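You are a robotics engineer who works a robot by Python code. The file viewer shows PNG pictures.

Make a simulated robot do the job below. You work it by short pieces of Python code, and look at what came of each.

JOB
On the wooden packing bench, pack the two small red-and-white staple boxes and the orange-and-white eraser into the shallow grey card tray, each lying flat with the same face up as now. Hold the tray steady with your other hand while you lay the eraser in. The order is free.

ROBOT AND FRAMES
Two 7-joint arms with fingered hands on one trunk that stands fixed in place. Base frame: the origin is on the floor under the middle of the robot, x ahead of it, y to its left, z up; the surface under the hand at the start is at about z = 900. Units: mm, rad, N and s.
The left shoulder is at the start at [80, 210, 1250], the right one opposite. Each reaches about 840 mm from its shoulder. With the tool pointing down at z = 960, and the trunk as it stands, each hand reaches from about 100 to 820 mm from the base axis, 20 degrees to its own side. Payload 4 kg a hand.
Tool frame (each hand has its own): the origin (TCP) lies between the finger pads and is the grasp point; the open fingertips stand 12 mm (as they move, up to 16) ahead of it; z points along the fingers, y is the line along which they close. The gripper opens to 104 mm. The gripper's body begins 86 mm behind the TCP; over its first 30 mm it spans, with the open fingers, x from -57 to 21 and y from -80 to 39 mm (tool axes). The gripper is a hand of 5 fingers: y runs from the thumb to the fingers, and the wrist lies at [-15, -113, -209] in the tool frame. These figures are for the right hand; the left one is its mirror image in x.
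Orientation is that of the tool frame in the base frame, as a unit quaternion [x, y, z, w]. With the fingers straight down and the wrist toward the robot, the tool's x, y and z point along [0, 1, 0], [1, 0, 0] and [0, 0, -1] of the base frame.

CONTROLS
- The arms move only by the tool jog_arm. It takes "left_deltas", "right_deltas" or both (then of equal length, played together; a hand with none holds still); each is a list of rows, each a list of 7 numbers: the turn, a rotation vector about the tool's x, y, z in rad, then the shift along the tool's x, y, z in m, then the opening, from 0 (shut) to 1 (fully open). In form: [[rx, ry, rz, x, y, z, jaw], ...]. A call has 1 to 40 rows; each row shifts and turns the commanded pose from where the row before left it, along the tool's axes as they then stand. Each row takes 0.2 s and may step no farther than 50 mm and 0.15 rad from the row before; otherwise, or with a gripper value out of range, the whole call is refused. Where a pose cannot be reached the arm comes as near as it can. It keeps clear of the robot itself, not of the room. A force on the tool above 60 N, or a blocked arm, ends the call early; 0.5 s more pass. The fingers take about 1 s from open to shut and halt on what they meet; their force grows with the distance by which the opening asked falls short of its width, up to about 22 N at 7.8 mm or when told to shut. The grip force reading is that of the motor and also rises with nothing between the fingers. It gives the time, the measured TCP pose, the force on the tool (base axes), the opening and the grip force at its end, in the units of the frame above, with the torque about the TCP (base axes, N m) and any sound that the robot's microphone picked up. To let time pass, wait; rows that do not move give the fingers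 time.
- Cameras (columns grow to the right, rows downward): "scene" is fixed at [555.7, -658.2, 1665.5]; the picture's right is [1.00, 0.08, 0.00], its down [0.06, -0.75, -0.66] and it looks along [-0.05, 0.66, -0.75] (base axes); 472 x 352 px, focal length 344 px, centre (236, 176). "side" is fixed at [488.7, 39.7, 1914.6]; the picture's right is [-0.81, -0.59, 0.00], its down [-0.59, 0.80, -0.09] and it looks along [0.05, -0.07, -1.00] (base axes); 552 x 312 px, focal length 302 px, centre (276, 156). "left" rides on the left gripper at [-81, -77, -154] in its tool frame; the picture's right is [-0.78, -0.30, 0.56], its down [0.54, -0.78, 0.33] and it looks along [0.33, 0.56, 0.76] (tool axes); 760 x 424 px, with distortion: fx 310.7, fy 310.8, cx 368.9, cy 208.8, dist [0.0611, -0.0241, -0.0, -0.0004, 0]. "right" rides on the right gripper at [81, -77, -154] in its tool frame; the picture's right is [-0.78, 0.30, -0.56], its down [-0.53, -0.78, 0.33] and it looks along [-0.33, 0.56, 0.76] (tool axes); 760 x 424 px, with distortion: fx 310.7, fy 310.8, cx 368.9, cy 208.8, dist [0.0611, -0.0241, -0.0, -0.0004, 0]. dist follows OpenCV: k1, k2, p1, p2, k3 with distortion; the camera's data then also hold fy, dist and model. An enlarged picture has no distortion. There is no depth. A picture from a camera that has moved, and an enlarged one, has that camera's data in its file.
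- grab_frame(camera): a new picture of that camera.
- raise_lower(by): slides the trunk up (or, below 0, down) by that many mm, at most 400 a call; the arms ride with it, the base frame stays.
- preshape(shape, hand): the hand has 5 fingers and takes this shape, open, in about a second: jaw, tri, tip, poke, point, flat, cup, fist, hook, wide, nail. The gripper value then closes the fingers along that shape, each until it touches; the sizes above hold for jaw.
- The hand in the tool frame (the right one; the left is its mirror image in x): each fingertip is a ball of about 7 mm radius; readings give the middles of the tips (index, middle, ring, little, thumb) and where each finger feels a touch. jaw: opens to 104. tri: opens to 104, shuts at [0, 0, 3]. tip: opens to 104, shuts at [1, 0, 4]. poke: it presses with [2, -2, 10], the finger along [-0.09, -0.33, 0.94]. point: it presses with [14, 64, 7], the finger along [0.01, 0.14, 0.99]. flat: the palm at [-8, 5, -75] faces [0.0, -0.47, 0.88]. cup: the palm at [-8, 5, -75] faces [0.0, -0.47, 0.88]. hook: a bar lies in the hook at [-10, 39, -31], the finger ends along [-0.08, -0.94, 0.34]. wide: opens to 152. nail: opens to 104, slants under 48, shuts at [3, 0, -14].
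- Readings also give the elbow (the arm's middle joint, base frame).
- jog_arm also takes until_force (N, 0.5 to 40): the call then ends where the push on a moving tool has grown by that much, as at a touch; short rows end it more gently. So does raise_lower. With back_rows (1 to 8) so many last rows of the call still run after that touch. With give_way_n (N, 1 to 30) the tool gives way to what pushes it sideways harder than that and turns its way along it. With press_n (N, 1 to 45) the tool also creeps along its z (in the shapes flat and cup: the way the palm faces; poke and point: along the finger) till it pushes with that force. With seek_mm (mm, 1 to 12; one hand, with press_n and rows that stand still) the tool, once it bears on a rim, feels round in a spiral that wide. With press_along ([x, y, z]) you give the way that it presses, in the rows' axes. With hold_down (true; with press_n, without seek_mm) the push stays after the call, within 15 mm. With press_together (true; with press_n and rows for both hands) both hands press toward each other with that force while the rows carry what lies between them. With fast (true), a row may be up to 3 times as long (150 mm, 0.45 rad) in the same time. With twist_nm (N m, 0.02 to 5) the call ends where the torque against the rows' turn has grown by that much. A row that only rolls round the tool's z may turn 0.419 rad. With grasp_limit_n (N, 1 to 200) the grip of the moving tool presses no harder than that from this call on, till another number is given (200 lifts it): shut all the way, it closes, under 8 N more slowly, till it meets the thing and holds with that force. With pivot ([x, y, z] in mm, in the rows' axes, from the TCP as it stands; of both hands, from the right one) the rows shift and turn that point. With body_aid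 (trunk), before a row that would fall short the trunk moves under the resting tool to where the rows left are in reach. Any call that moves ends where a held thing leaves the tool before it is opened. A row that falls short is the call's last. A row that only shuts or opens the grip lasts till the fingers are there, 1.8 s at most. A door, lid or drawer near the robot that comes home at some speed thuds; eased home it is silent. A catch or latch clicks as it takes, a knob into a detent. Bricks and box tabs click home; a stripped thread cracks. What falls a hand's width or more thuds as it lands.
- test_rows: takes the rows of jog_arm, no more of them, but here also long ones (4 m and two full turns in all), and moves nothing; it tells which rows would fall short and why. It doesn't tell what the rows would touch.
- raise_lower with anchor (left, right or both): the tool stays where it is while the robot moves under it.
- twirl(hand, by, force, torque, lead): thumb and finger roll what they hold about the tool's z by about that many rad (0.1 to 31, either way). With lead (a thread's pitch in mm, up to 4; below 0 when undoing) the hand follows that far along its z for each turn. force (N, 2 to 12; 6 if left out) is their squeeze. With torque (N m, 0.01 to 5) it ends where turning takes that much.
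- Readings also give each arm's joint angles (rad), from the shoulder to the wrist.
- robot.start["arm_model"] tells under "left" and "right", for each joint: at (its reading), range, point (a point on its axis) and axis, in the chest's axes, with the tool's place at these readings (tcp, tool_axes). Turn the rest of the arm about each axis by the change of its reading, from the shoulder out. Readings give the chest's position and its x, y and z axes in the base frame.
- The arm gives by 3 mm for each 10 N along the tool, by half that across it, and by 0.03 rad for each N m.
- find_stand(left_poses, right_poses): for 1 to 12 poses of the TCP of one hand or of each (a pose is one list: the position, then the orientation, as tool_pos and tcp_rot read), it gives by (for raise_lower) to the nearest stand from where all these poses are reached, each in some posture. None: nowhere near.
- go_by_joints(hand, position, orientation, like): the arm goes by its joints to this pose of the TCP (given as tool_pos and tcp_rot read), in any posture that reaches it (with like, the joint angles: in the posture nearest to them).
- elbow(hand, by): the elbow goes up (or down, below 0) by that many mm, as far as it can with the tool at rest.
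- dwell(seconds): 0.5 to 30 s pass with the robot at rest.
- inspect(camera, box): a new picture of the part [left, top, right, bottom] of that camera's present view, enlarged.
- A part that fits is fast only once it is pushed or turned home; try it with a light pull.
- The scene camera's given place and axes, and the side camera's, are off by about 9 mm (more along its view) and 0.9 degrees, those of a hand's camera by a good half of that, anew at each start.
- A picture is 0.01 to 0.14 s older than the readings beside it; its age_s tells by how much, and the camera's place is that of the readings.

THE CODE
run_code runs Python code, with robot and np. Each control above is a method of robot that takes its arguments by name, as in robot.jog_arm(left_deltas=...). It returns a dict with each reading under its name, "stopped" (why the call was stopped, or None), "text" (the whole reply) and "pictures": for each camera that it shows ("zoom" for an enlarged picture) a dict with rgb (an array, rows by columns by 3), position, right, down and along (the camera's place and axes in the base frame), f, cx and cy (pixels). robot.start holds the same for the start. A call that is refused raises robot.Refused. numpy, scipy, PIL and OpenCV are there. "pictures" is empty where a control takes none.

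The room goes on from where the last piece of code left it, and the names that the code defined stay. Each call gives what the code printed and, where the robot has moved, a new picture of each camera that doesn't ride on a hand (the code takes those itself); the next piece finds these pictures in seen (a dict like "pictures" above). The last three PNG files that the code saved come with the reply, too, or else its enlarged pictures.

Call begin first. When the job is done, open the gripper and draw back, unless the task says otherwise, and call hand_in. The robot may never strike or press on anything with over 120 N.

Request:
begin()

```text
The code runs in /workdir/runs/start0.
time_s: 0.0
left_tool_pos: [518.2, 272.3, 1154.9]
left_tcp_rot: [0.707, 0.707, -0.002, 0.0]
left_force: [-0.7, 0.2, 0.1]
left_moment: [0.02, 0.01, -0.03]
left_gripper_width: 103.8
left_finger_force: 0.1
left_shape: jaw
left_fingertips: [[-6.5, 57.7, 3.0], [10.7, 59.2, 4.4], [28.0, 60.1, 0.2], [43.1, 57.4, -19.6], [0.2, -59.3, 2.6]]
left_joint angles: [0.614, 1.105, -0.475, 1.77, 0.634, -2.016, 0.271]
left_elbow: [287.0, 366.2, 1099.1]
right_tool_pos: [513.9, -176.3, 1135.1]
right_tcp_rot: [0.708, 0.706, -0.002, 0.0]
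right_force: [0.7, 0.6, 0.7]
right_moment: [0.01, -0.03, -0.02]
right_gripper_width: 103.2
right_finger_force: 0.1
right_shape: jaw
right_fingertips: [[5.4, 57.9, 2.9], [-11.1, 59.1, 3.9], [-28.7, 59.3, 0.6], [-43.5, 57.0, -19.1], [-0.2, -59.0, 1.3]]
right_joint angles: [-0.515, 1.056, 0.56, 1.84, -0.565, -2.016, -0.412]
right_elbow: [295.4, -75.1, 1091.3]
trunk travel left (down, up): [-625.0, 215.0]
chest position: [3.6, -0.2, 1250.2]
chest axes: [[1.0, 0.0, -0.0029], [0.0, 1.0, -0.0008], [0.0029, 0.0008, 1.0]]
at 0 s; pictures: scene, side
```

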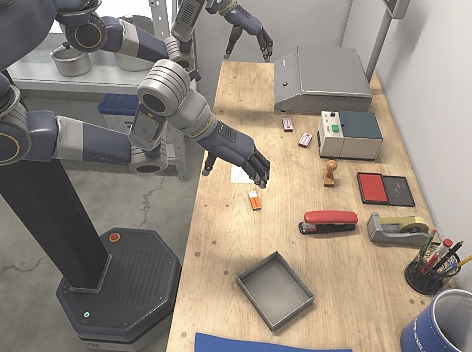

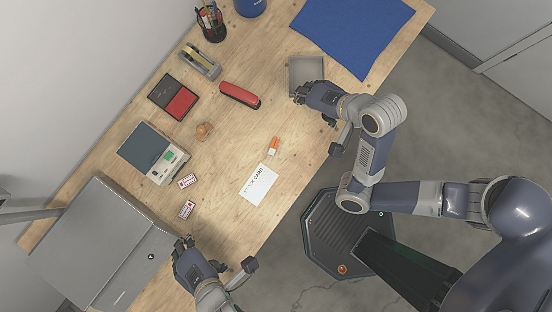

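```python
import numpy as np, cv2
from PIL import Image
print(robot.start.keys())
for k,v in robot.start['pictures'].items():
    print(k,{a:b for a,b in v.items() if a!='rgb'})
print(robot.start['arm_model'])
P={}
for c in ['left','right']:
    r=robot.grab_frame(camera=c)
    P[c]=r['pictures'][c]
    print({a:b for a,b in P[c].items() if a!='rgb'})
    Image.fromarray(P[c]['rgb']).save(c+'.png')
r=robot.inspect(camera='side',box=[150,30,350,230])
Image.fromarray(r['pictures']['zoom']['rgb']).save('z.png')
print({a:b for a,b in r['pictures']['zoom'].items() if a!='rgb'}, r['pictures']['zoom']['rgb'].shape)
Z0=r['pictures']['zoom']
```

```text
dict_keys(['stopped', 'text', 'time_s', 'left_tool_pos', 'left_tcp_rot', 'left_force', 'left_moment', 'left_gripper_width', 'left_finger_force', 'left_shape', 'left_fingertips', 'left_joint angles', 'left_elbow', 'right_tool_pos', 'right_tcp_rot', 'right_force', 'right_moment', 'right_gripper_width', 'right_finger_force', 'right_shape', 'right_fingertips', 'right_joint angles', 'right_elbow', 'trunk travel left (down, up)', 'chest position', 'chest axes', 'pictures', 'arm_model'])
scene {'position': array([ 555.7, -658.2, 1665.5]), 'right': array([0.9966, 0.082 , 0.    ]), 'down': array([ 0.0617, -0.7499, -0.6586]), 'along': array([-0.054 ,  0.6564, -0.7525]), 'f': 343.7, 'cx': 236.0, 'cy': 176.0, 'age_s': 0.114}
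right {'position': array([ 437.7,  -93.7, 1289.5]), 'right': array([ 0.2964, -0.7752,  0.5578]), 'down': array([-0.7769, -0.5355, -0.3312]), 'along': array([ 0.5554, -0.3352, -0.761 ]), 'f': 310.7, 'cx': 368.9, 'cy': 208.8, 'fy': 310.8, 'dist': array([ 0.0611, -0.0241, -0.    , -0.0004,  0.    ]), 'model': 'radial', 'age_s': 0.047}
left {'position': array([ 440.9,  191.2, 1308.7]), 'right': array([-0.2984, -0.7769, -0.5544]), 'down': array([-0.7763,  0.5355, -0.3326]), 'along': array([ 0.5552,  0.3312, -0.7629]), 'f': 310.7, 'cx': 368.9, 'cy': 208.8, 'fy': 310.8, 'dist': array([ 0.0611, -0.0241, -0.    , -0.0004,  0.    ]), 'model': 'radial', 'age_s': 0.046}
side {'position': array([ 488.7,   39.7, 1914.6]), 'right': array([-0.8058, -0.5922,  0.    ]), 'down': array([-0.5897,  0.8024, -0.0911]), 'along': array([ 0.054 , -0.0734, -0.9958]), 'f': 302.1, 'cx': 276.0, 'cy': 156.0, 'age_s': 0.104}
{'left': {'at': [0.61505, 1.10427, -0.47421, 1.76959, 0.63303, -2.01568, 0.27053], 'range': [[-1.8675, 1.8675], [-1.15192, 2.16421], [-2.56563, 2.56563], [0.03491, 2.56563], [-2.86234, 2.86234], [-2.00713, 2.00713], [-3.00197, 3.00197]], 'point': [[76.2, 208.9, 70.5], [76.4, 209.0, 0.5], [142.2, 255.4, -39.8], [283.9, 366.5, -149.6], [308.7, 333.8, -60.6], [396.9, 284.5, 116.6], [439.2, 284.5, 60.9]], 'axis': [[-0.0029, -0.0008, 1.0], [0.577, -0.8168, 0.001], [-0.7308, -0.5157, 0.4473], [0.3467, -0.8448, -0.4075], [-0.4322, 0.2417, -0.8688], [-0.2129, -0.9635, -0.1621], [-0.605, -0.0002, 0.7962]], 'slides': [False, False, False, False, False, False, False], 'tcp': [511.2, 269.6, -92.1], 'tool_axes': [[0.0002, 1.0, 0.0005], [1.0, -0.0002, 0.004], [0.004, 0.0005, -1.0]]}, 'right': {'at': [-0.5147, 1.0561, 0.55955, 1.84028, -0.56479, -2.01551, -0.41225], 'range': [[-1.8675, 1.8675], [-1.15192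, 2.16421], [-2.56563, 2.56563], [0.03491, 2.56563], [-2.86234, 2.86234], [-2.00713, 2.00713], [-3.00197, 3.00197]], 'point': [[76.2, -211.1, 70.1], [76.4, -211.0, 0.1], [144.7, -172.4, -43.9], [291.7, -77.2, -161.5], [311.9, -118.9, -75.1], [393.1, -192.7, 96.9], [435.5, -192.7, 41.1]], 'axis': [[0.0029, 0.0008, -1.0], [0.4923, -0.8704, 0.0007], [0.7591, 0.4289, -0.4897], [0.1911, -0.8659, -0.4622], [0.3978, -0.3622, 0.843], [-0.3188, -0.9161, -0.2432], [0.6055, 0.0006, -0.7959]], 'slides': [False, False, False, False, False, False, False], 'tcp': [507.5, -177.6, -111.8], 'tool_axes': [[-0.0001, 1.0, 0.0007], [1.0, 0.0001, 0.0046], [0.0046, 0.0007, -1.0]]}}
{'position': array([ 440.9,  191.2, 1308.7]), 'right': array([-0.2984, -0.7769, -0.5544]), 'down': array([-0.7763,  0.5355, -0.3326]), 'along': array([ 0.5552,  0.3312, -0.7629]), 'f': 310.7, 'cx': 368.9, 'cy': 208.8, 'fy': 310.8, 'dist': array([ 0.0611, -0.0241, -0.    , -0.0004,  0.    ]), 'model': 'radial', 'age_s': 0.046}
{'position': array([ 437.7,  -93.7, 1289.5]), 'right': array([ 0.2964, -0.7752,  0.5578]), 'down': array([-0.7769, -0.5355, -0.3312]), 'along': array([ 0.5554, -0.3352, -0.761 ]), 'f': 310.7, 'cx': 368.9, 'cy': 208.8, 'fy': 310.8, 'dist': array([ 0.0611, -0.0241, -0.    , -0.0004,  0.    ]), 'model': 'radial', 'age_s': 0.047}
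{'position': array([ 488.7,   39.7, 1914.6]), 'right': array([-0.8058, -0.5922,  0.    ]), 'down': array([-0.5897,  0.8024, -0.0911]), 'along': array([ 0.054 , -0.0734, -0.9958]), 'f': 471.3, 'cx': 316.6, 'cy': 196.6, 'age_s': 0.104} (312, 552, 3)
at 0 s; pictures: left.png, right.png, z.png
```

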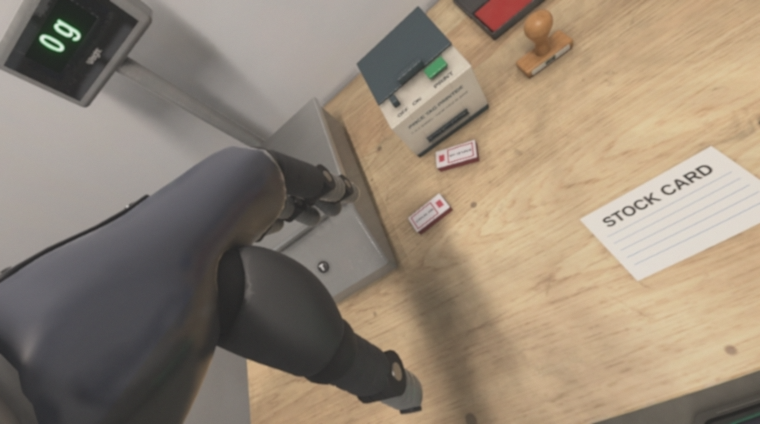

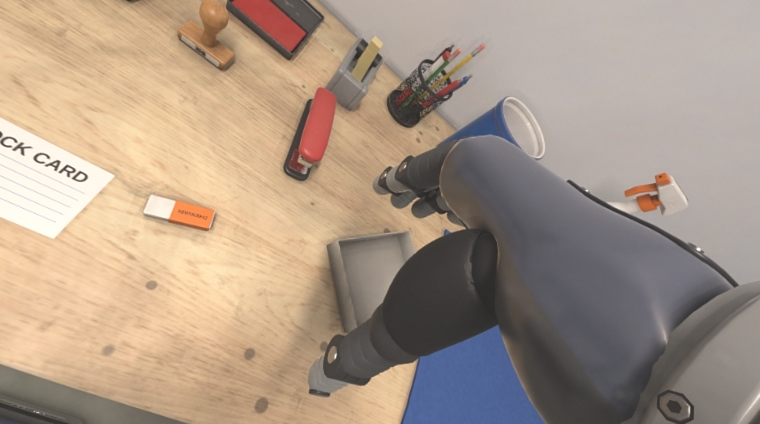

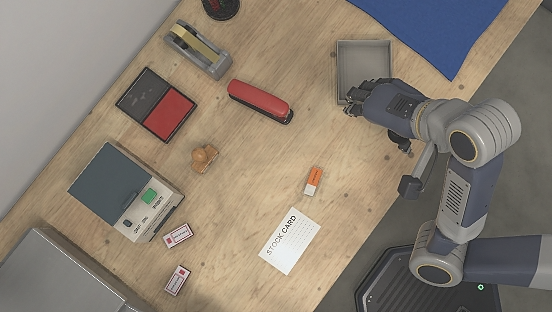

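```python
from scipy.spatial.transform import Rotation as Rot
def ray(p,u,v):
    if 'dist' in p and p['dist'] is not None:
        K=np.array([[p['f'],0,p['cx']],[0,p.get('fy',p['f']),p['cy']],[0,0,1]])
        x,y=cv2.undistortPoints(np.array([[[u,v]]],float),K,np.array(p['dist']))[0,0]
    else:
        x=(u-p['cx'])/p['f']; y=(v-p['cy'])/p['f']
    d=np.array(p['along'])+x*np.array(p['right'])+y*np.array(p['down'])
    return np.array(p['position'],float), d/np.linalg.norm(d)
def hit(p,u,v,z=900):
    o,d=ray(p,u,v); return o+d*(z-o[2])/d[2]
def proj(p,X):
    X=np.array(X,float)-p['position']
    c=np.array([X@p['right'],X@p['down'],X@p['along']])
    if 'dist' in p and p['dist'] is not None:
        K=np.array([[p['f'],0,p['cx']],[0,p.get('fy',p['f']),p['cy']],[0,0,1]])
        return cv2.projectPoints(c[None],np.zeros(3),np.zeros(3),K,np.array(p['dist']))[0][0,0]
    return np.array([p['cx']+p['f']*c[0]/c[2],p['cy']+p['f']*c[1]/c[2]])
def tri(obs):
    A=np.zeros((3,3));b=np.zeros(3)
    rs=[ray(*o) for o in obs]
    for o,d in rs:
        M=np.eye(3)-np.outer(d,d);A+=M;b+=M@o
    X=np.linalg.solve(A,b)
    return X,[np.linalg.norm(np.cross(X-o,d)) for o,d in rs]
def zoom(cam,box,name=None):
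    z=robot.inspect(camera=cam,box=[int(b) for b in box])['pictures']['zoom']
    if name: Image.fromarray(z['rgb']).save(name)
    return z
np.set_printoptions(precision=1,suppress=True)
ZL=zoom('left',[370,120,530,245],'a.png')
ZR=zoom('right',[120,175,240,245],'b.png')
ZS=zoom('scene',[220,240,330,340],'c.png')
for z in (ZL,ZR,ZS): print(z['rgb'].shape,z['f'])
```

```text
(422, 760, 3) 1051.9
(422, 760, 3) 1892.7
(352, 472, 3) 1209.7
at 0 s; pictures: a.png, b.png, c.png
```

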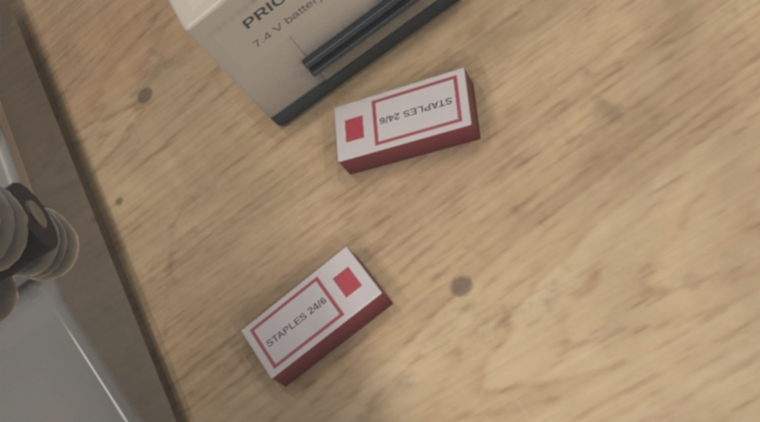

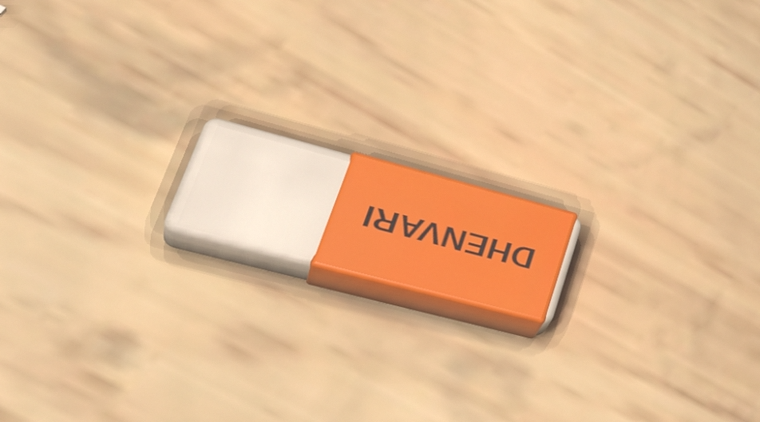

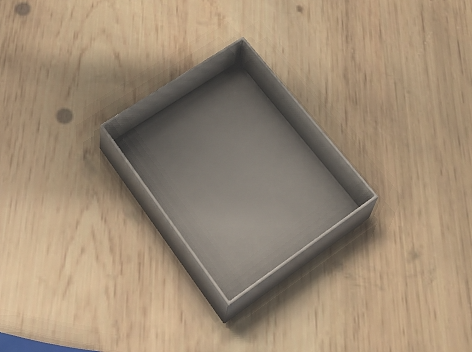

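```python
S=robot.start['pictures']
print('card TR',tri([(P['left'],712,146),(P['right'],114,176)]))
print('card TR',tri([(P['left'],712,146),(P['right'],114,176),(Z0,293,207)]))
print('stamp top',tri([(P['left'],538,22),(P['right'],213,12),(Z0,199,156)]))
for z in (900,):
  print('boxA top',[hit(ZL,u,v,z+15) for u,v in [(335,107),(464,68),(472,123),(340,162)]])
  print('boxA bot',[hit(ZL,u,v,z) for u,v in [(480,137),(351,173)]])
  print('boxB top',[hit(ZL,u,v,z+15) for u,v in [(242,329),(347,247),(382,292),(273,378)]])
  print('boxB bot',[hit(ZL,u,v,z) for u,v in [(393,303),(285,385)]])
  print('eraser top',[hit(ZR,u,v,z+11) for u,v in [(208,117),(582,216),(545,320),(162,226)]])
  print('eraser bot',[hit(ZR,u,v,z) for u,v in [(536,338),(165,246)]])
  print('tray top',[hit(ZS,u,v,z+30) for u,v in [(243,38),(377,197),(228,305),(101,125)]])
  print('tray bot',[hit(ZS,u,v,z) for u,v in [(370,215),(225,323),(100,146)]])
  print('tray top side',[hit(Z0,u,v,z+30) for u,v in [(336,40),(391,40),(336,104)]])
  print('tray right',[hit(P['right'],u,v,z+30) for u,v in [(338,238),(409,231)]],hit(P['right'],327,245,z))
  print('printer',[hit(ZL,u,v,z) for u,v in [(280,125),(457,2)]])
  print('scale',[hit(P['left'],u,v,z) for u,v in [(398,266),(340,125)]])
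  print('side boxes',hit(Z0,178,236,z+15),hit(Z0,177,280,z+15),hit(Z0,313,181,z+11))
```

```text
card TR (array([559.6,  11.4, 923.8]), [np.float64(2.51018531000937), np.float64(2.5101853100093656)])
card TR (array([564. ,  12. , 919.4]), [np.float64(6.041827890562797), np.float64(0.7608754260128461), np.float64(6.04782447658474)])
stamp top (array([773.7,  43.4, 977. ]), [np.float64(5.930913488828372), np.float64(3.2748089010561516), np.float64(5.185908374338477)])
boxA top [array([744.2, 223.1, 915. ]), array([721.4, 169.4, 915. ]), array([695.9, 179.6, 915. ]), array([717.3, 233.7, 915. ])]
boxA bot [array([697.4, 179.8, 900. ]), array([719.3, 233.7, 900. ])]
boxB top [array([672.3, 307.2, 915. ]), array([678.4, 249.4, 915. ]), array([651. , 246.1, 915. ]), array([643.7, 303.9, 915. ])]
boxB bot [array([651.8, 246.4, 900. ]), array([645.4, 304.6, 900. ])]
eraser top [array([567.9, -19.7, 911. ]), array([586.1, -79.4, 911. ]), array([564.8, -84.8, 911. ]), array([547.3, -25.7, 911. ])]
eraser bot [array([564.6, -85.1, 900. ]), array([547.6, -26.2, 900. ])]
tray top [array([ 620. , -245.3,  930. ]), array([ 703. , -348.6,  930. ]), array([ 611.9, -420.6,  930. ]), array([ 529. , -315.6,  930. ])]
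tray bot [array([ 703.8, -348.2,  900. ]), array([ 612.5, -421.4,  900. ]), array([ 528.4, -316.4,  900. ])]
tray top side [array([ 709.8, -331.9,  930. ]), array([ 613.9, -402.4,  930. ]), array([ 626.3, -217.5,  930. ])]
tray right [array([ 629.9, -224.5,  930. ]), array([ 709.2, -332.5,  930. ])] [ 627.1 -224.2  900. ]
printer [array([766.1, 250.8, 900. ]), array([764.8, 154.3, 900. ])]
scale [array([620.5, 357.8, 900. ]), array([960.4, 361.5, 900. ])]
side boxes [729.5 206.9 915. ] [674.7 280.7 915. ] [569.2 -56.8 911. ]
at 0 s; pictures: none, as the robot has not moved
```

```python
def show(r,h):
    print(h,'pos',r[h+'_tool_pos'],'rot',r[h+'_tcp_rot'],'F',r[h+'_force'],'w',r[h+'_gripper_width'],'ff',r[h+'_finger_force'],'stop',r['stopped'])
ims=[]
for sh in ['tri','tip','nail']:
    r=robot.preshape(shape=sh,hand='right')
    print(sh,r['right_gripper_width'],r['right_fingertips'])
    row=[]
    for g in [0.7,0.55,0.38,0.25]:
        r=robot.jog_arm(right_deltas=[[0,0,0,0,0,0,g]])
        print('  ',g,r['right_gripper_width'],r['right_fingertips'])
        if g in (0.7,0.25):
            row.append(zoom('scene',[185,105,295,200])['rgb'])
    ims.append(np.vstack(row))
Image.fromarray(np.hstack(ims)).save('a.png')
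print(r['text'])
```

```text
tri 101.8 [[9.3, 58.2, 3.6], [-8.4, 59.6, 4.1], [-25.3, -7.4, -49.8], [-35.3, -9.2, -55.9], [-0.2, -59.0, 1.3]]
   0.7 74.5 [[8.5, 44.2, 4.7], [-8.9, 43.0, 3.1], [-25.2, -7.5, -54.9], [-36.9, -7.7, -62.2], [0.3, -44.4, 3.3]]
   0.55 56.9 [[8.7, 34.9, 3.5], [-9.0, 35.8, 4.4], [-25.2, -7.5, -54.9], [-36.9, -7.7, -62.2], [-0.4, -36.5, 2.5]]
   0.38 38.3 [[9.2, 26.2, 4.1], [-8.9, 27.4, 3.8], [-25.2, -7.5, -54.9], [-36.9, -7.7, -62.2], [-0.1, -27.3, 3.1]]
   0.25 24.7 [[8.4, 19.8, 4.4], [-9.5, 20.0, 3.6], [-25.2, -7.5, -54.9], [-36.9, -7.7, -62.2], [0.6, -19.9, 3.0]]
tip 90.5 [[1.6, 58.4, 2.1], [-9.4, -4.7, -44.3], [-25.2, -7.5, -54.9], [-36.9, -7.7, -62.2], [0.2, -58.0, 1.1]]
   0.7 66.0 [[-0.6, 39.4, 4.1], [-8.4, -4.2, -48.2], [-25.8, -6.5, -56.2], [-36.2, -7.8, -62.2], [0.4, -39.6, 3.3]]
   0.55 56.7 [[0.2, 34.6, 3.8], [-8.4, -4.2, -48.2], [-24.9, -7.4, -55.9], [-36.3, -8.9, -62.2], [-0.8, -35.1, 3.4]]
   0.38 39.6 [[0.1, 27.5, 4.4], [-8.9, -4.5, -47.5], [-24.9, -7.4, -55.9], [-36.3, -8.9, -62.2], [0.4, -27.7, 3.2]]
   0.25 22.8 [[0.2, 18.3, 4.1], [-8.9, -4.5, -47.5], [-25.0, -7.3, -56.0], [-36.3, -8.9, -62.2], [-0.5, -19.0, 3.2]]
nail 94.1 [[-0.3, 54.2, 3.9], [-8.9, -4.5, -47.5], [-24.9, -6.8, -53.9], [-36.9, -8.0, -61.2], [-0.6, -58.2, 2.1]]
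   0.7 73.0 [[-0.4, 43.2, 4.0], [-8.9, -4.5, -47.5], [-25.3, -6.7, -56.0], [-36.9, -8.0, -61.2], [0.2, -42.8, 3.0]]
   0.55 58.2 [[-0.7, 29.8, -6.7], [-9.1, -2.9, -48.8], [-24.7, -6.3, -57.2], [-35.6, -8.2, -63.8], [0.1, -32.0, -6.2]]
   0.38 38.5 [[1.8, 24.9, -15.0], [-8.8, -4.3, -48.3], [-25.6, -7.2, -55.2], [-35.9, -7.7, -62.2], [2.3, -26.9, -14.8]]
   0.25 25.4 [[2.4, 19.7, -12.6], [-8.9, -4.6, -47.0], [-24.8, -6.4, -55.3], [-35.9, -7.7, -62.2], [2.1, -20.9, -14.3]]
time_s: 17.2
left_tool_pos: [518.6, 272.2, 1155.1]
left_tcp_rot: [0.707, 0.707, -0.002, -0.001]
left_force: [-0.1, -0.3, 0.0]
left_mean force: [-0.03, 0.09, 0.07]
left_moment: [0.02, 0.02, 0.01]
left_gripper_width: 103.8
left_finger_force: 0.1
left_shape: jaw
left_fingertips: [[-6.5, 57.7, 3.0], [10.7, 59.2, 4.4], [28.0, 60.1, 0.2], [43.1, 57.4, -19.6], [0.2, -59.3, 2.6]]
left_joint angles: [0.614, 1.105, -0.473, 1.766, 0.634, -2.016, 0.271]
left_elbow: [287.5, 367.7, 1098.5]
right_tool_pos: [513.0, -177.0, 1136.1]
right_tcp_rot: [0.708, 0.706, -0.002, 0.0]
right_force: [0.3, -0.4, 0.1]
right_mean force: [0.01, 0.07, -0.04]
right_moment: [-0.01, -0.02, -0.02]
right_gripper_width: 25.4
right_finger_force: 0.0
right_shape: nail
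right_fingertips: [[2.4, 19.7, -12.6], [-8.9, -4.6, -47.0], [-24.8, -6.4, -55.3], [-35.9, -7.7, -62.2], [2.1, -20.9, -14.3]]
right_joint angles: [-0.513, 1.058, 0.559, 1.845, -0.567, -2.021, -0.415]
right_elbow: [294.4, -77.4, 1087.5]
right joints allow a turn about the tool's z of: [2.269, -1.571]
trunk travel left (down, up): [-625.0, 215.0]
chest position: [3.6, -0.2, 1250.2]
chest axes: [[1.0, 0.0, -0.0028], [0.0, 1.0, -0.0008], [0.0028, 0.0008, 1.0]]
at 17 s; pictures: scene, side, a.png
```

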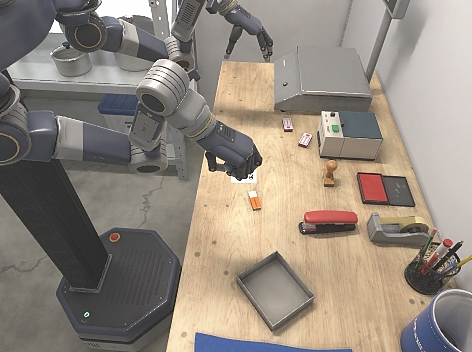

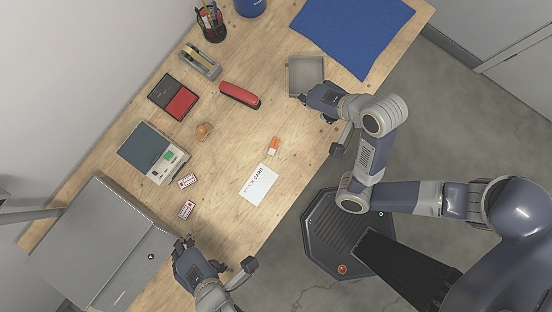

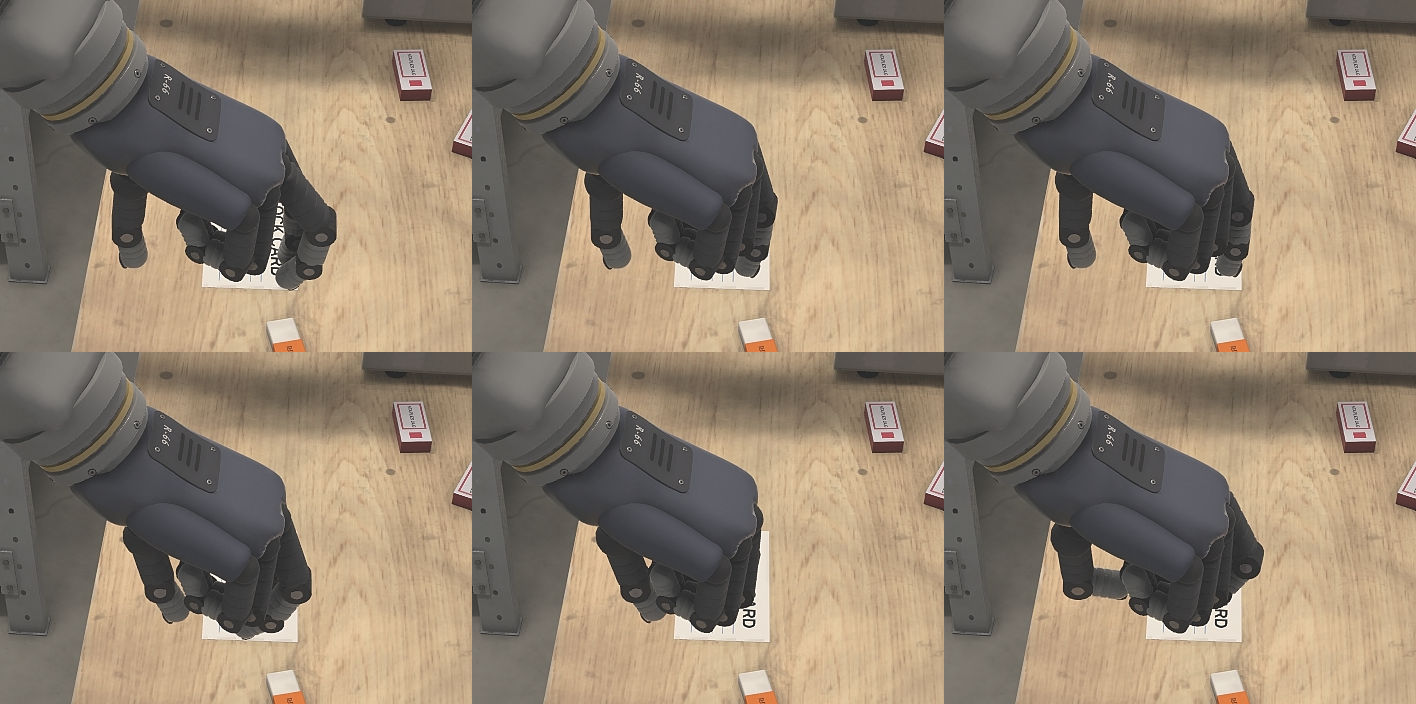

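```python
LAST={'r':r}
GRIP={'left':1.0,'right':0.25}
def upd(r):
    LAST['r']=r; return r
def pose(h):
    r=LAST['r']; return np.array(r[h+'_tool_pos'],float),Rot.from_quat(r[h+'_tcp_rot'])
def ori(yaw,pitch=0,roll=0):
    # yaw: heading of tool y (deg); pitch>0: fingers swing forward (toward +y tool); roll: about tool y
    y=np.radians(yaw)
    M=np.array([[-np.sin(y),np.cos(y),0],[np.cos(y),np.sin(y),0],[0,0,-1]]).T
    return Rot.from_matrix(M)*Rot.from_rotvec([-np.radians(pitch),0,0])*Rot.from_rotvec([0,np.radians(roll),0])
def mkrows(p0,R0,p1,R1,g,step=30,astep=0.1,n=None):
    rv=(R0.inv()*R1).as_rotvec()
    if n is None: n=int(max(1,np.ceil(np.linalg.norm(p1-p0)/step),np.ceil(np.linalg.norm(rv)/astep)))
    rows=[]
    for i in range(n):
        Ri=R0*Rot.from_rotvec(rv*i/n)
        rows.append([float(a) for a in list(rv/n)+list(Ri.inv().apply((p1-p0)/n)/1000)+[g]])
    return rows
def move(h,p=None,R=None,g=None,step=30,astep=0.1,d=None,quiet=False,**kw):
    p0,R0=pose(h)
    if g is None: g=GRIP[h]
    p1=p0 if p is None else np.array(p,float)
    if d is not None: p1=p1+np.array(d,float)
    R1=R0 if R is None else R
    rows=mkrows(p0,R0,p1,R1,g,step,astep)
    GRIP[h]=g
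    for i in range(0,len(rows),40):
        r=upd(robot.jog_arm(**{h+'_deltas':rows[i:i+40]},**kw))
        if r['stopped']: break
    p2,R2=pose(h)
    if not quiet: print(h,'at',p2,'err',p2-p1,'ang %.1f'%np.degrees((R1.inv()*R2).magnitude()),'F',r[h+'_force'],'w',r[h+'_gripper_width'],'ff',r[h+'_finger_force'],'stop',r['stopped'])
    return r
def test(h,wps):
    p0,R0=pose(h); rows=[]
    for p1,R1 in wps:
        p1=np.array(p1,float); rows+=mkrows(p0,R0,p1,R1,GRIP[h],45,0.14); p0,R0=p1,R1
    return robot.test_rows(**{h+'_deltas':rows})['text']
def grip(h,g,**kw):
    GRIP[h]=g
    r=upd(robot.jog_arm(**{h+'_deltas':[[0,0,0,0,0,0,g]]},**kw)); show(r,h); return r
def shape(h,s):
    GRIP[h]=1.0
    return upd(robot.preshape(shape=s,hand=h))
VIEWS={'left':[],'right':[]}
def snap(h,name=None,keep=True):
    r=robot.grab_frame(camera=h); p=r['pictures'][h]
    if keep: VIEWS[h].append((p,pose(h)))
    if name: Image.fromarray(p['rgb']).save(name)
    return p
print(ori(0).as_quat(), ori(0,20).as_matrix().round(2))
VIEWS['left'].append((P['left'],(np.array(robot.start['left_tool_pos']),Rot.from_quat(robot.start['left_tcp_rot']))))
VIEWS['right'].append((P['right'],(np.array(robot.start['right_tool_pos']),Rot.from_quat(robot.start['right_tcp_rot']))))
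shape('right','tip')
print(test('right',[([540,-380,1080],ori(0))]))
move('right',[540,-380,1080],ori(0))
snap('right','a.png')
```

```text
[0.7 0.7 0.  0. ] [[ 0.   0.9  0.3]
 [ 1.   0.   0. ]
 [ 0.   0.3 -0.9]]
every row is in reach
right fingertips at the last pose, as now bent (base frame): [[597.0, -379.0, 1077.0], [536.0, -389.0, 1126.0], [533.0, -405.0, 1134.0], [532.0, -416.0, 1141.0], [483.0, -379.0, 1077.0]]
right at [ 541.2 -380.2 1080. ] err [ 1.2 -0.2  0. ] ang 0.3 F [0.8, 0.3, -0.5] w 99.1 ff 0.0 stop None
at 20 s; pictures: scene, side, a.png
```

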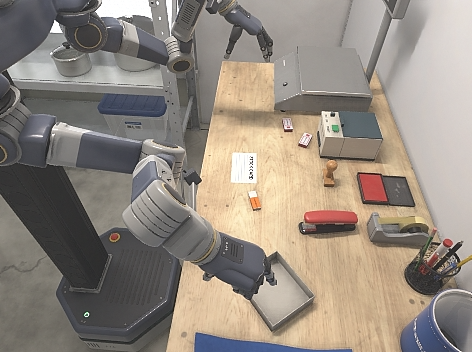

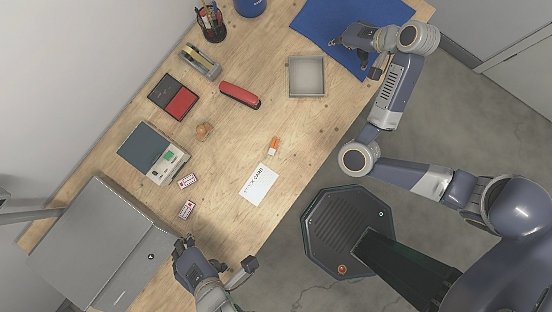

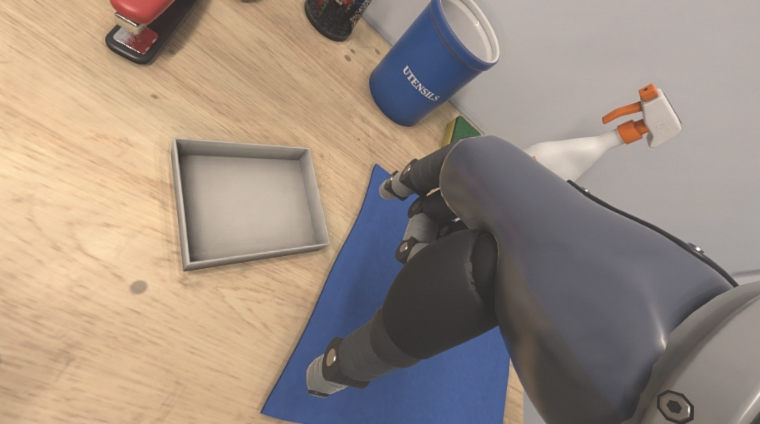

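```python
ZT=[]
ZT.append(zoom('right',[150,120,350,285]))
for p,R in [([600,-380,1060],ori(35)),([640,-250,1080],ori(60)),([560,-130,1060],ori(30)),([540,-170,1060],ori(-25)),([520,-170,1000],ori(0))]:
    t=test('right',[(p,R)]); print(t.split('\n')[0])
    if 'every row' in t:
        move('right',p,R); snap('right')
ims=[v[0]['rgb'] for v in VIEWS['right'][1:]]
while len(ims)<6: ims.append(ims[0]*0)
Image.fromarray(np.vstack([np.hstack(ims[i:i+2]) for i in (0,2,4)])).save('a.png')
```

```text
every row is in reach
right at [ 599.7 -378.2 1059.2] err [-0.3  1.8 -0.8] ang 0.2 F [0.1, 0.4, 0.0] w 99.0 ff 0.1 stop None
every row is in reach
right at [ 640.  -251.2 1081. ] err [ 0.  -1.2  1. ] ang 0.3 F [0.2, -0.2, -0.4] w 99.0 ff 0.1 stop None
every row is in reach
right at [ 559.2 -128.1 1060.4] err [-0.8  1.9  0.4] ang 0.4 F [-0.6, 0.2, -0.6] w 99.0 ff 0.0 stop None
every row is in reach
right at [ 539.5 -171.9 1058.2] err [-0.5 -1.9 -1.8] ang 0.3 F [1.1, 0.2, 0.3] w 99.0 ff 0.1 stop None
every row is in reach
right at [ 519.8 -169.3 1000.4] err [-0.2  0.7  0.4] ang 0.3 F [0.0, 0.1, 0.2] w 99.0 ff 0.0 stop None
at 31 s; pictures: scene, side, a.png
```

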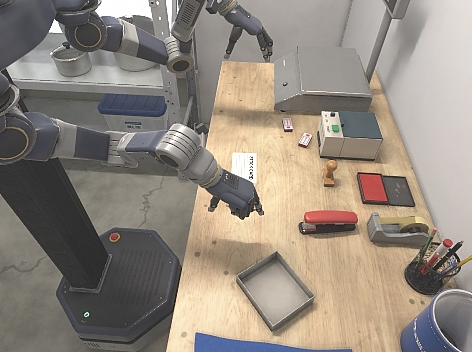

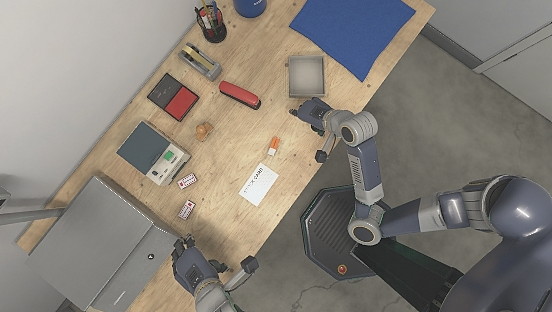

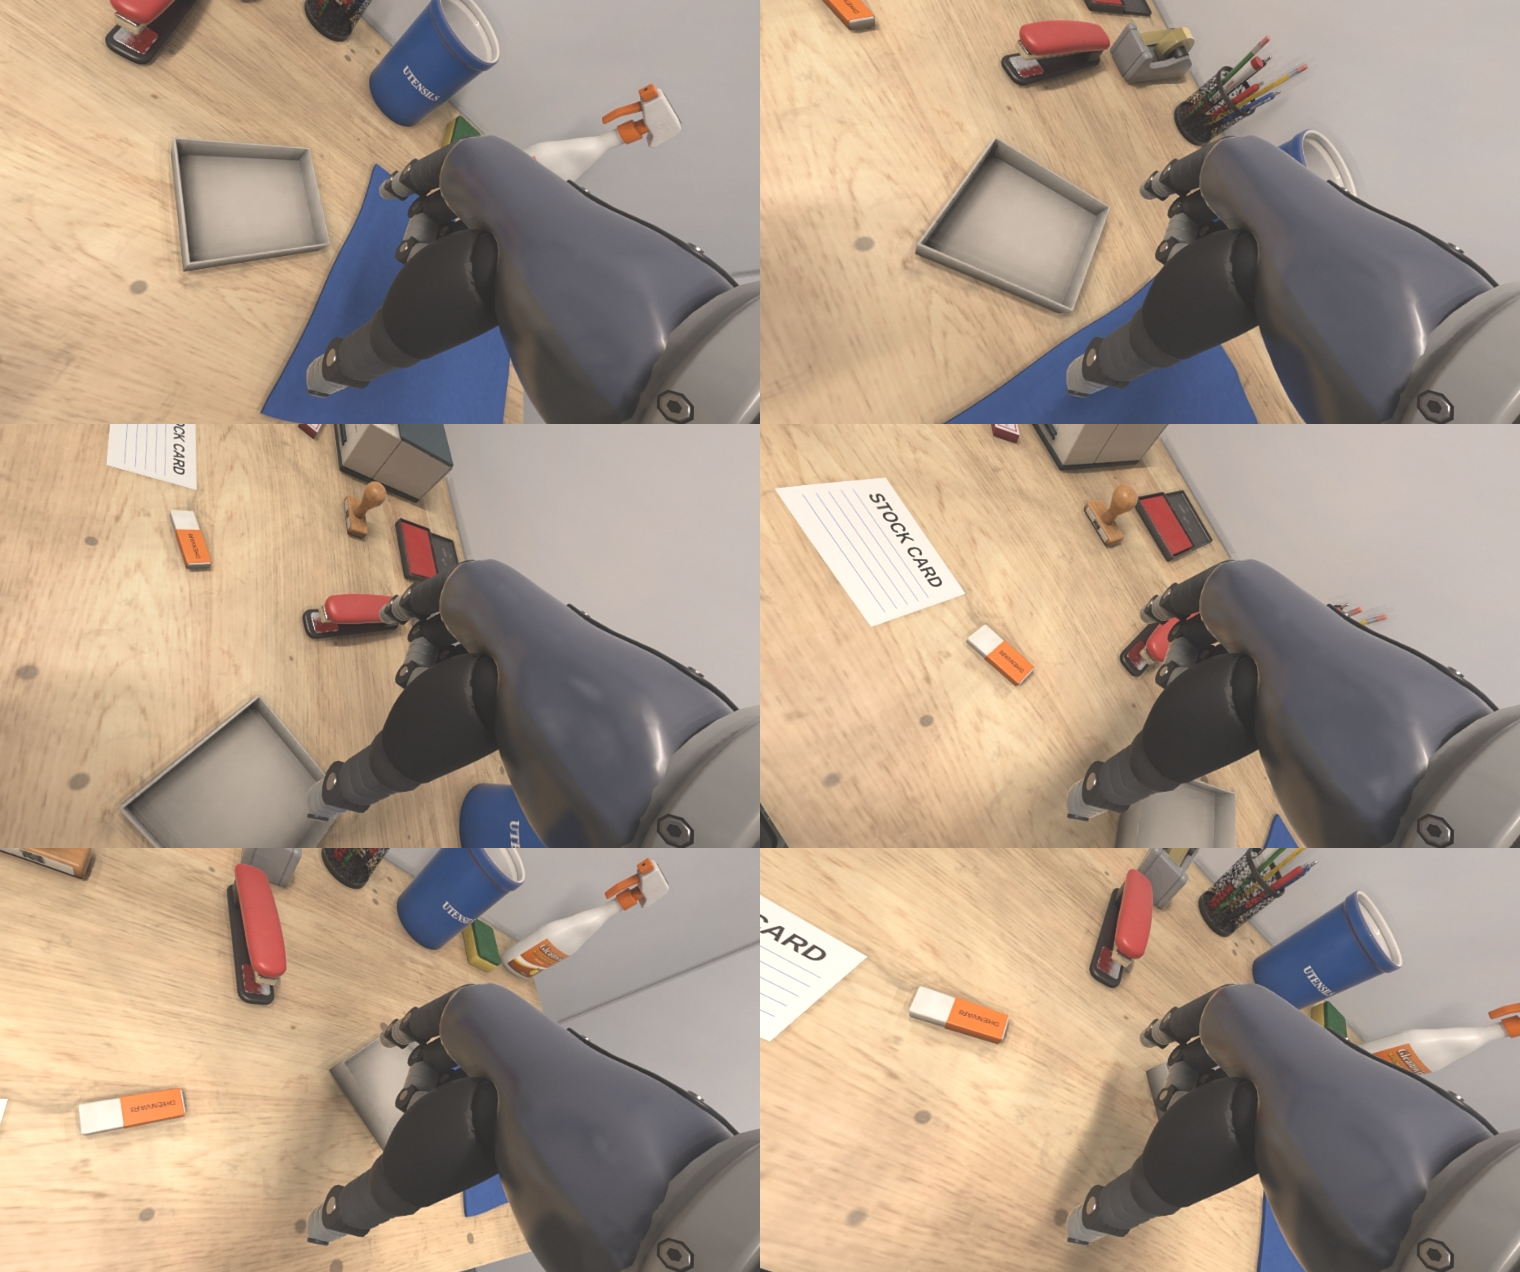

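```python
grip('right',0.35)
move('right',[530,-170,945],ori(0))
r=move('right',[530,-170,895],ori(0),step=2,until_force=2)
print(r['text'])
r=upd(robot.dwell(seconds=0.6)); print(r['right_tool_pos'],r['right_mean force'],r['right_fingertips'])
ZH=zoom('scene',[190,170,290,260],'a.png')
move('right',d=[0,0,60])
```

```text
right pos [520.2, -169.5, 1000.3] rot [0.709, 0.705, -0.002, -0.001] F [-0.3, 0.2, -0.6] w 34.1 ff 0.0 stop None
right at [ 530.8 -170.2  945.3] err [ 0.8 -0.2  0.3] ang 0.2 F [0.0, 0.2, 0.2] w 36.5 ff 0.1 stop None
right at [ 530.5 -170.1  911.1] err [ 0.5 -0.1 16.1] ang 0.3 F [0.4, -0.5, 1.7] w 37.3 ff 0.1 stop stopped in row 20 (right hand): the force on the tool changed by as much as was asked; the commanded pose now lies on the row's line, as far along as the tool got
time_s: 37.6
left_tool_pos: [518.4, 270.6, 1154.1]
left_tcp_rot: [0.707, 0.707, -0.002, -0.001]
left_force: [-0.2, -0.7, 0.3]
left_moment: [0.02, 0.03, 0.0]
left_gripper_width: 103.8
left_finger_force: 0.0
left_shape: jaw
left_fingertips: [[-6.5, 57.7, 3.0], [10.7, 59.2, 4.4], [28.0, 60.1, 0.2], [43.1, 57.4, -19.6], [0.2, -59.3, 2.6]]
left_joint angles: [0.614, 1.105, -0.475, 1.765, 0.634, -2.014, 0.271]
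left_elbow: [285.3, 369.5, 1098.1]
right_tool_pos: [530.5, -170.1, 911.1]
right_tcp_rot: [0.706, 0.708, 0.0, 0.002]
right_force: [0.4, -0.5, 1.7]
right_moment: [0.01, -0.03, 0.03]
right_gripper_width: 37.3
right_finger_force: 0.1
right_shape: tip
right_fingertips: [[-0.1, 25.1, 4.2], [-9.6, -4.1, -46.9], [-24.8, -6.4, -55.3], [-36.5, -7.6, -62.3], [-0.4, -25.7, 3.6]]
right_touch: [[2.5, 27.3, 12.0], -, -, -, [3.5, -28.5, 11.7]]
right_joint angles: [-0.948, 0.658, 1.23, 1.731, -0.379, -1.314, -0.443]
right_elbow: [166.1, -53.9, 1008.9]
right joints allow a turn about the tool's z of: [3.142, -1.571]
trunk travel left (down, up): [-625.0, 215.0]
chest position: [2.6, 1.0, 1249.6]
chest axes: [[1.0, 0.0, -0.0025], [0.0, 1.0, -0.0009], [0.0025, 0.0009, 1.0]]
stopped in row 20 (right hand): the force on the tool changed by as much as was asked; the commanded pose now lies on the row's line, as far along as the tool got
[530.4, -170.1, 911.1] [0.53, 0.05, 1.26] [[-0.1, 25.1, 4.2], [-9.6, -4.1, -46.9], [-24.8, -6.4, -55.3], [-36.5, -7.6, -62.3], [-0.4, -25.7, 3.6]]
right at [ 530.6 -171.6  971.4] err [ 0.2 -1.5  0.3] ang 0.2 F [0.1, -0.1, 0.1] w 37.1 ff 0.0 stop None
at 39 s; pictures: scene, side, a.png
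```

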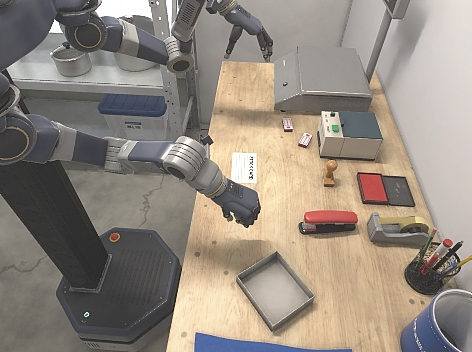

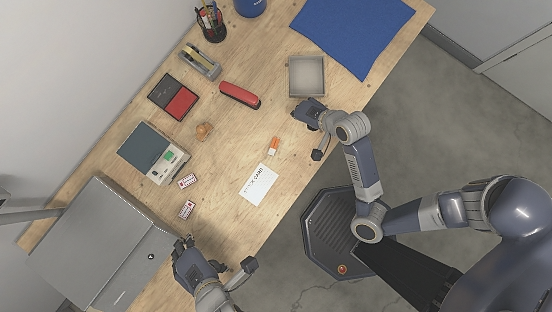

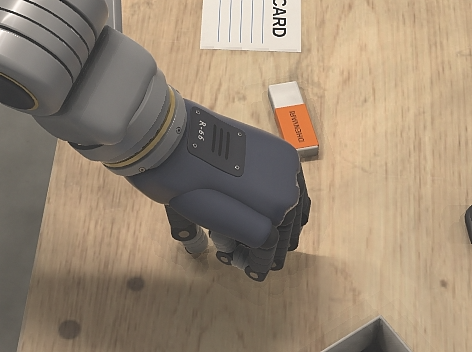

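```python
move('right',[520,-230,1060],ori(10))
shape('left','tip')
for p,R in [([560,280,1080],ori(0)),([600,250,1070],ori(-40)),([560,150,1060],ori(-25)),([560,200,1060],ori(25)),([600,230,1020],ori(0)),([600,290,1090],ori(-15,15))]:
    t=test('left',[(p,R)]); print(t.split('\n')[0])
    if 'every row' in t:
        move('left',p,R); snap('left')
ims=[v[0]['rgb'] for v in VIEWS['left'][1:]]
while len(ims)<6: ims.append(ims[0]*0)
Image.fromarray(np.vstack([np.hstack(ims[i:i+2]) for i in (0,2,4)])).save('a.png')
```

```text
right at [ 519.1 -230.1 1060. ] err [-0.9 -0.1  0. ] ang 0.6 F [-1.0, 0.2, -0.7] w 38.1 ff 0.0 stop None
every row is in reach
left at [ 558.5  281.2 1081.3] err [-1.5  1.2  1.3] ang 0.3 F [-0.7, -0.8, 0.0] w 104.0 ff 0.0 stop None
every row is in reach
left at [ 599.6  248.5 1071.1] err [-0.4 -1.5  1.1] ang 0.3 F [0.2, 0.5, -0.2] w 104.0 ff 0.2 stop None
every row is in reach
left at [ 561.2  148.9 1058.6] err [ 1.2 -1.1 -1.4] ang 0.3 F [0.8, -0.4, 0.8] w 104.0 ff 0.2 stop None
every row is in reach
left at [ 560.2  201.1 1061.6] err [0.2 1.1 1.6] ang 0.5 F [-0.5, -0.2, 0.3] w 104.0 ff 0.1 stop None
every row is in reach
left at [ 599.5  230.2 1020.9] err [-0.5  0.2  0.9] ang 0.5 F [0.3, -0.7, 0.1] w 104.0 ff 0.0 stop None
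every row is in reach
left at [ 599.7  289.1 1087.5] err [-0.3 -0.9 -2.5] ang 0.3 F [-0.1, 0.4, -0.2] w 104.0 ff 0.0 stop None
at 52 s; pictures: scene, side, a.png
```

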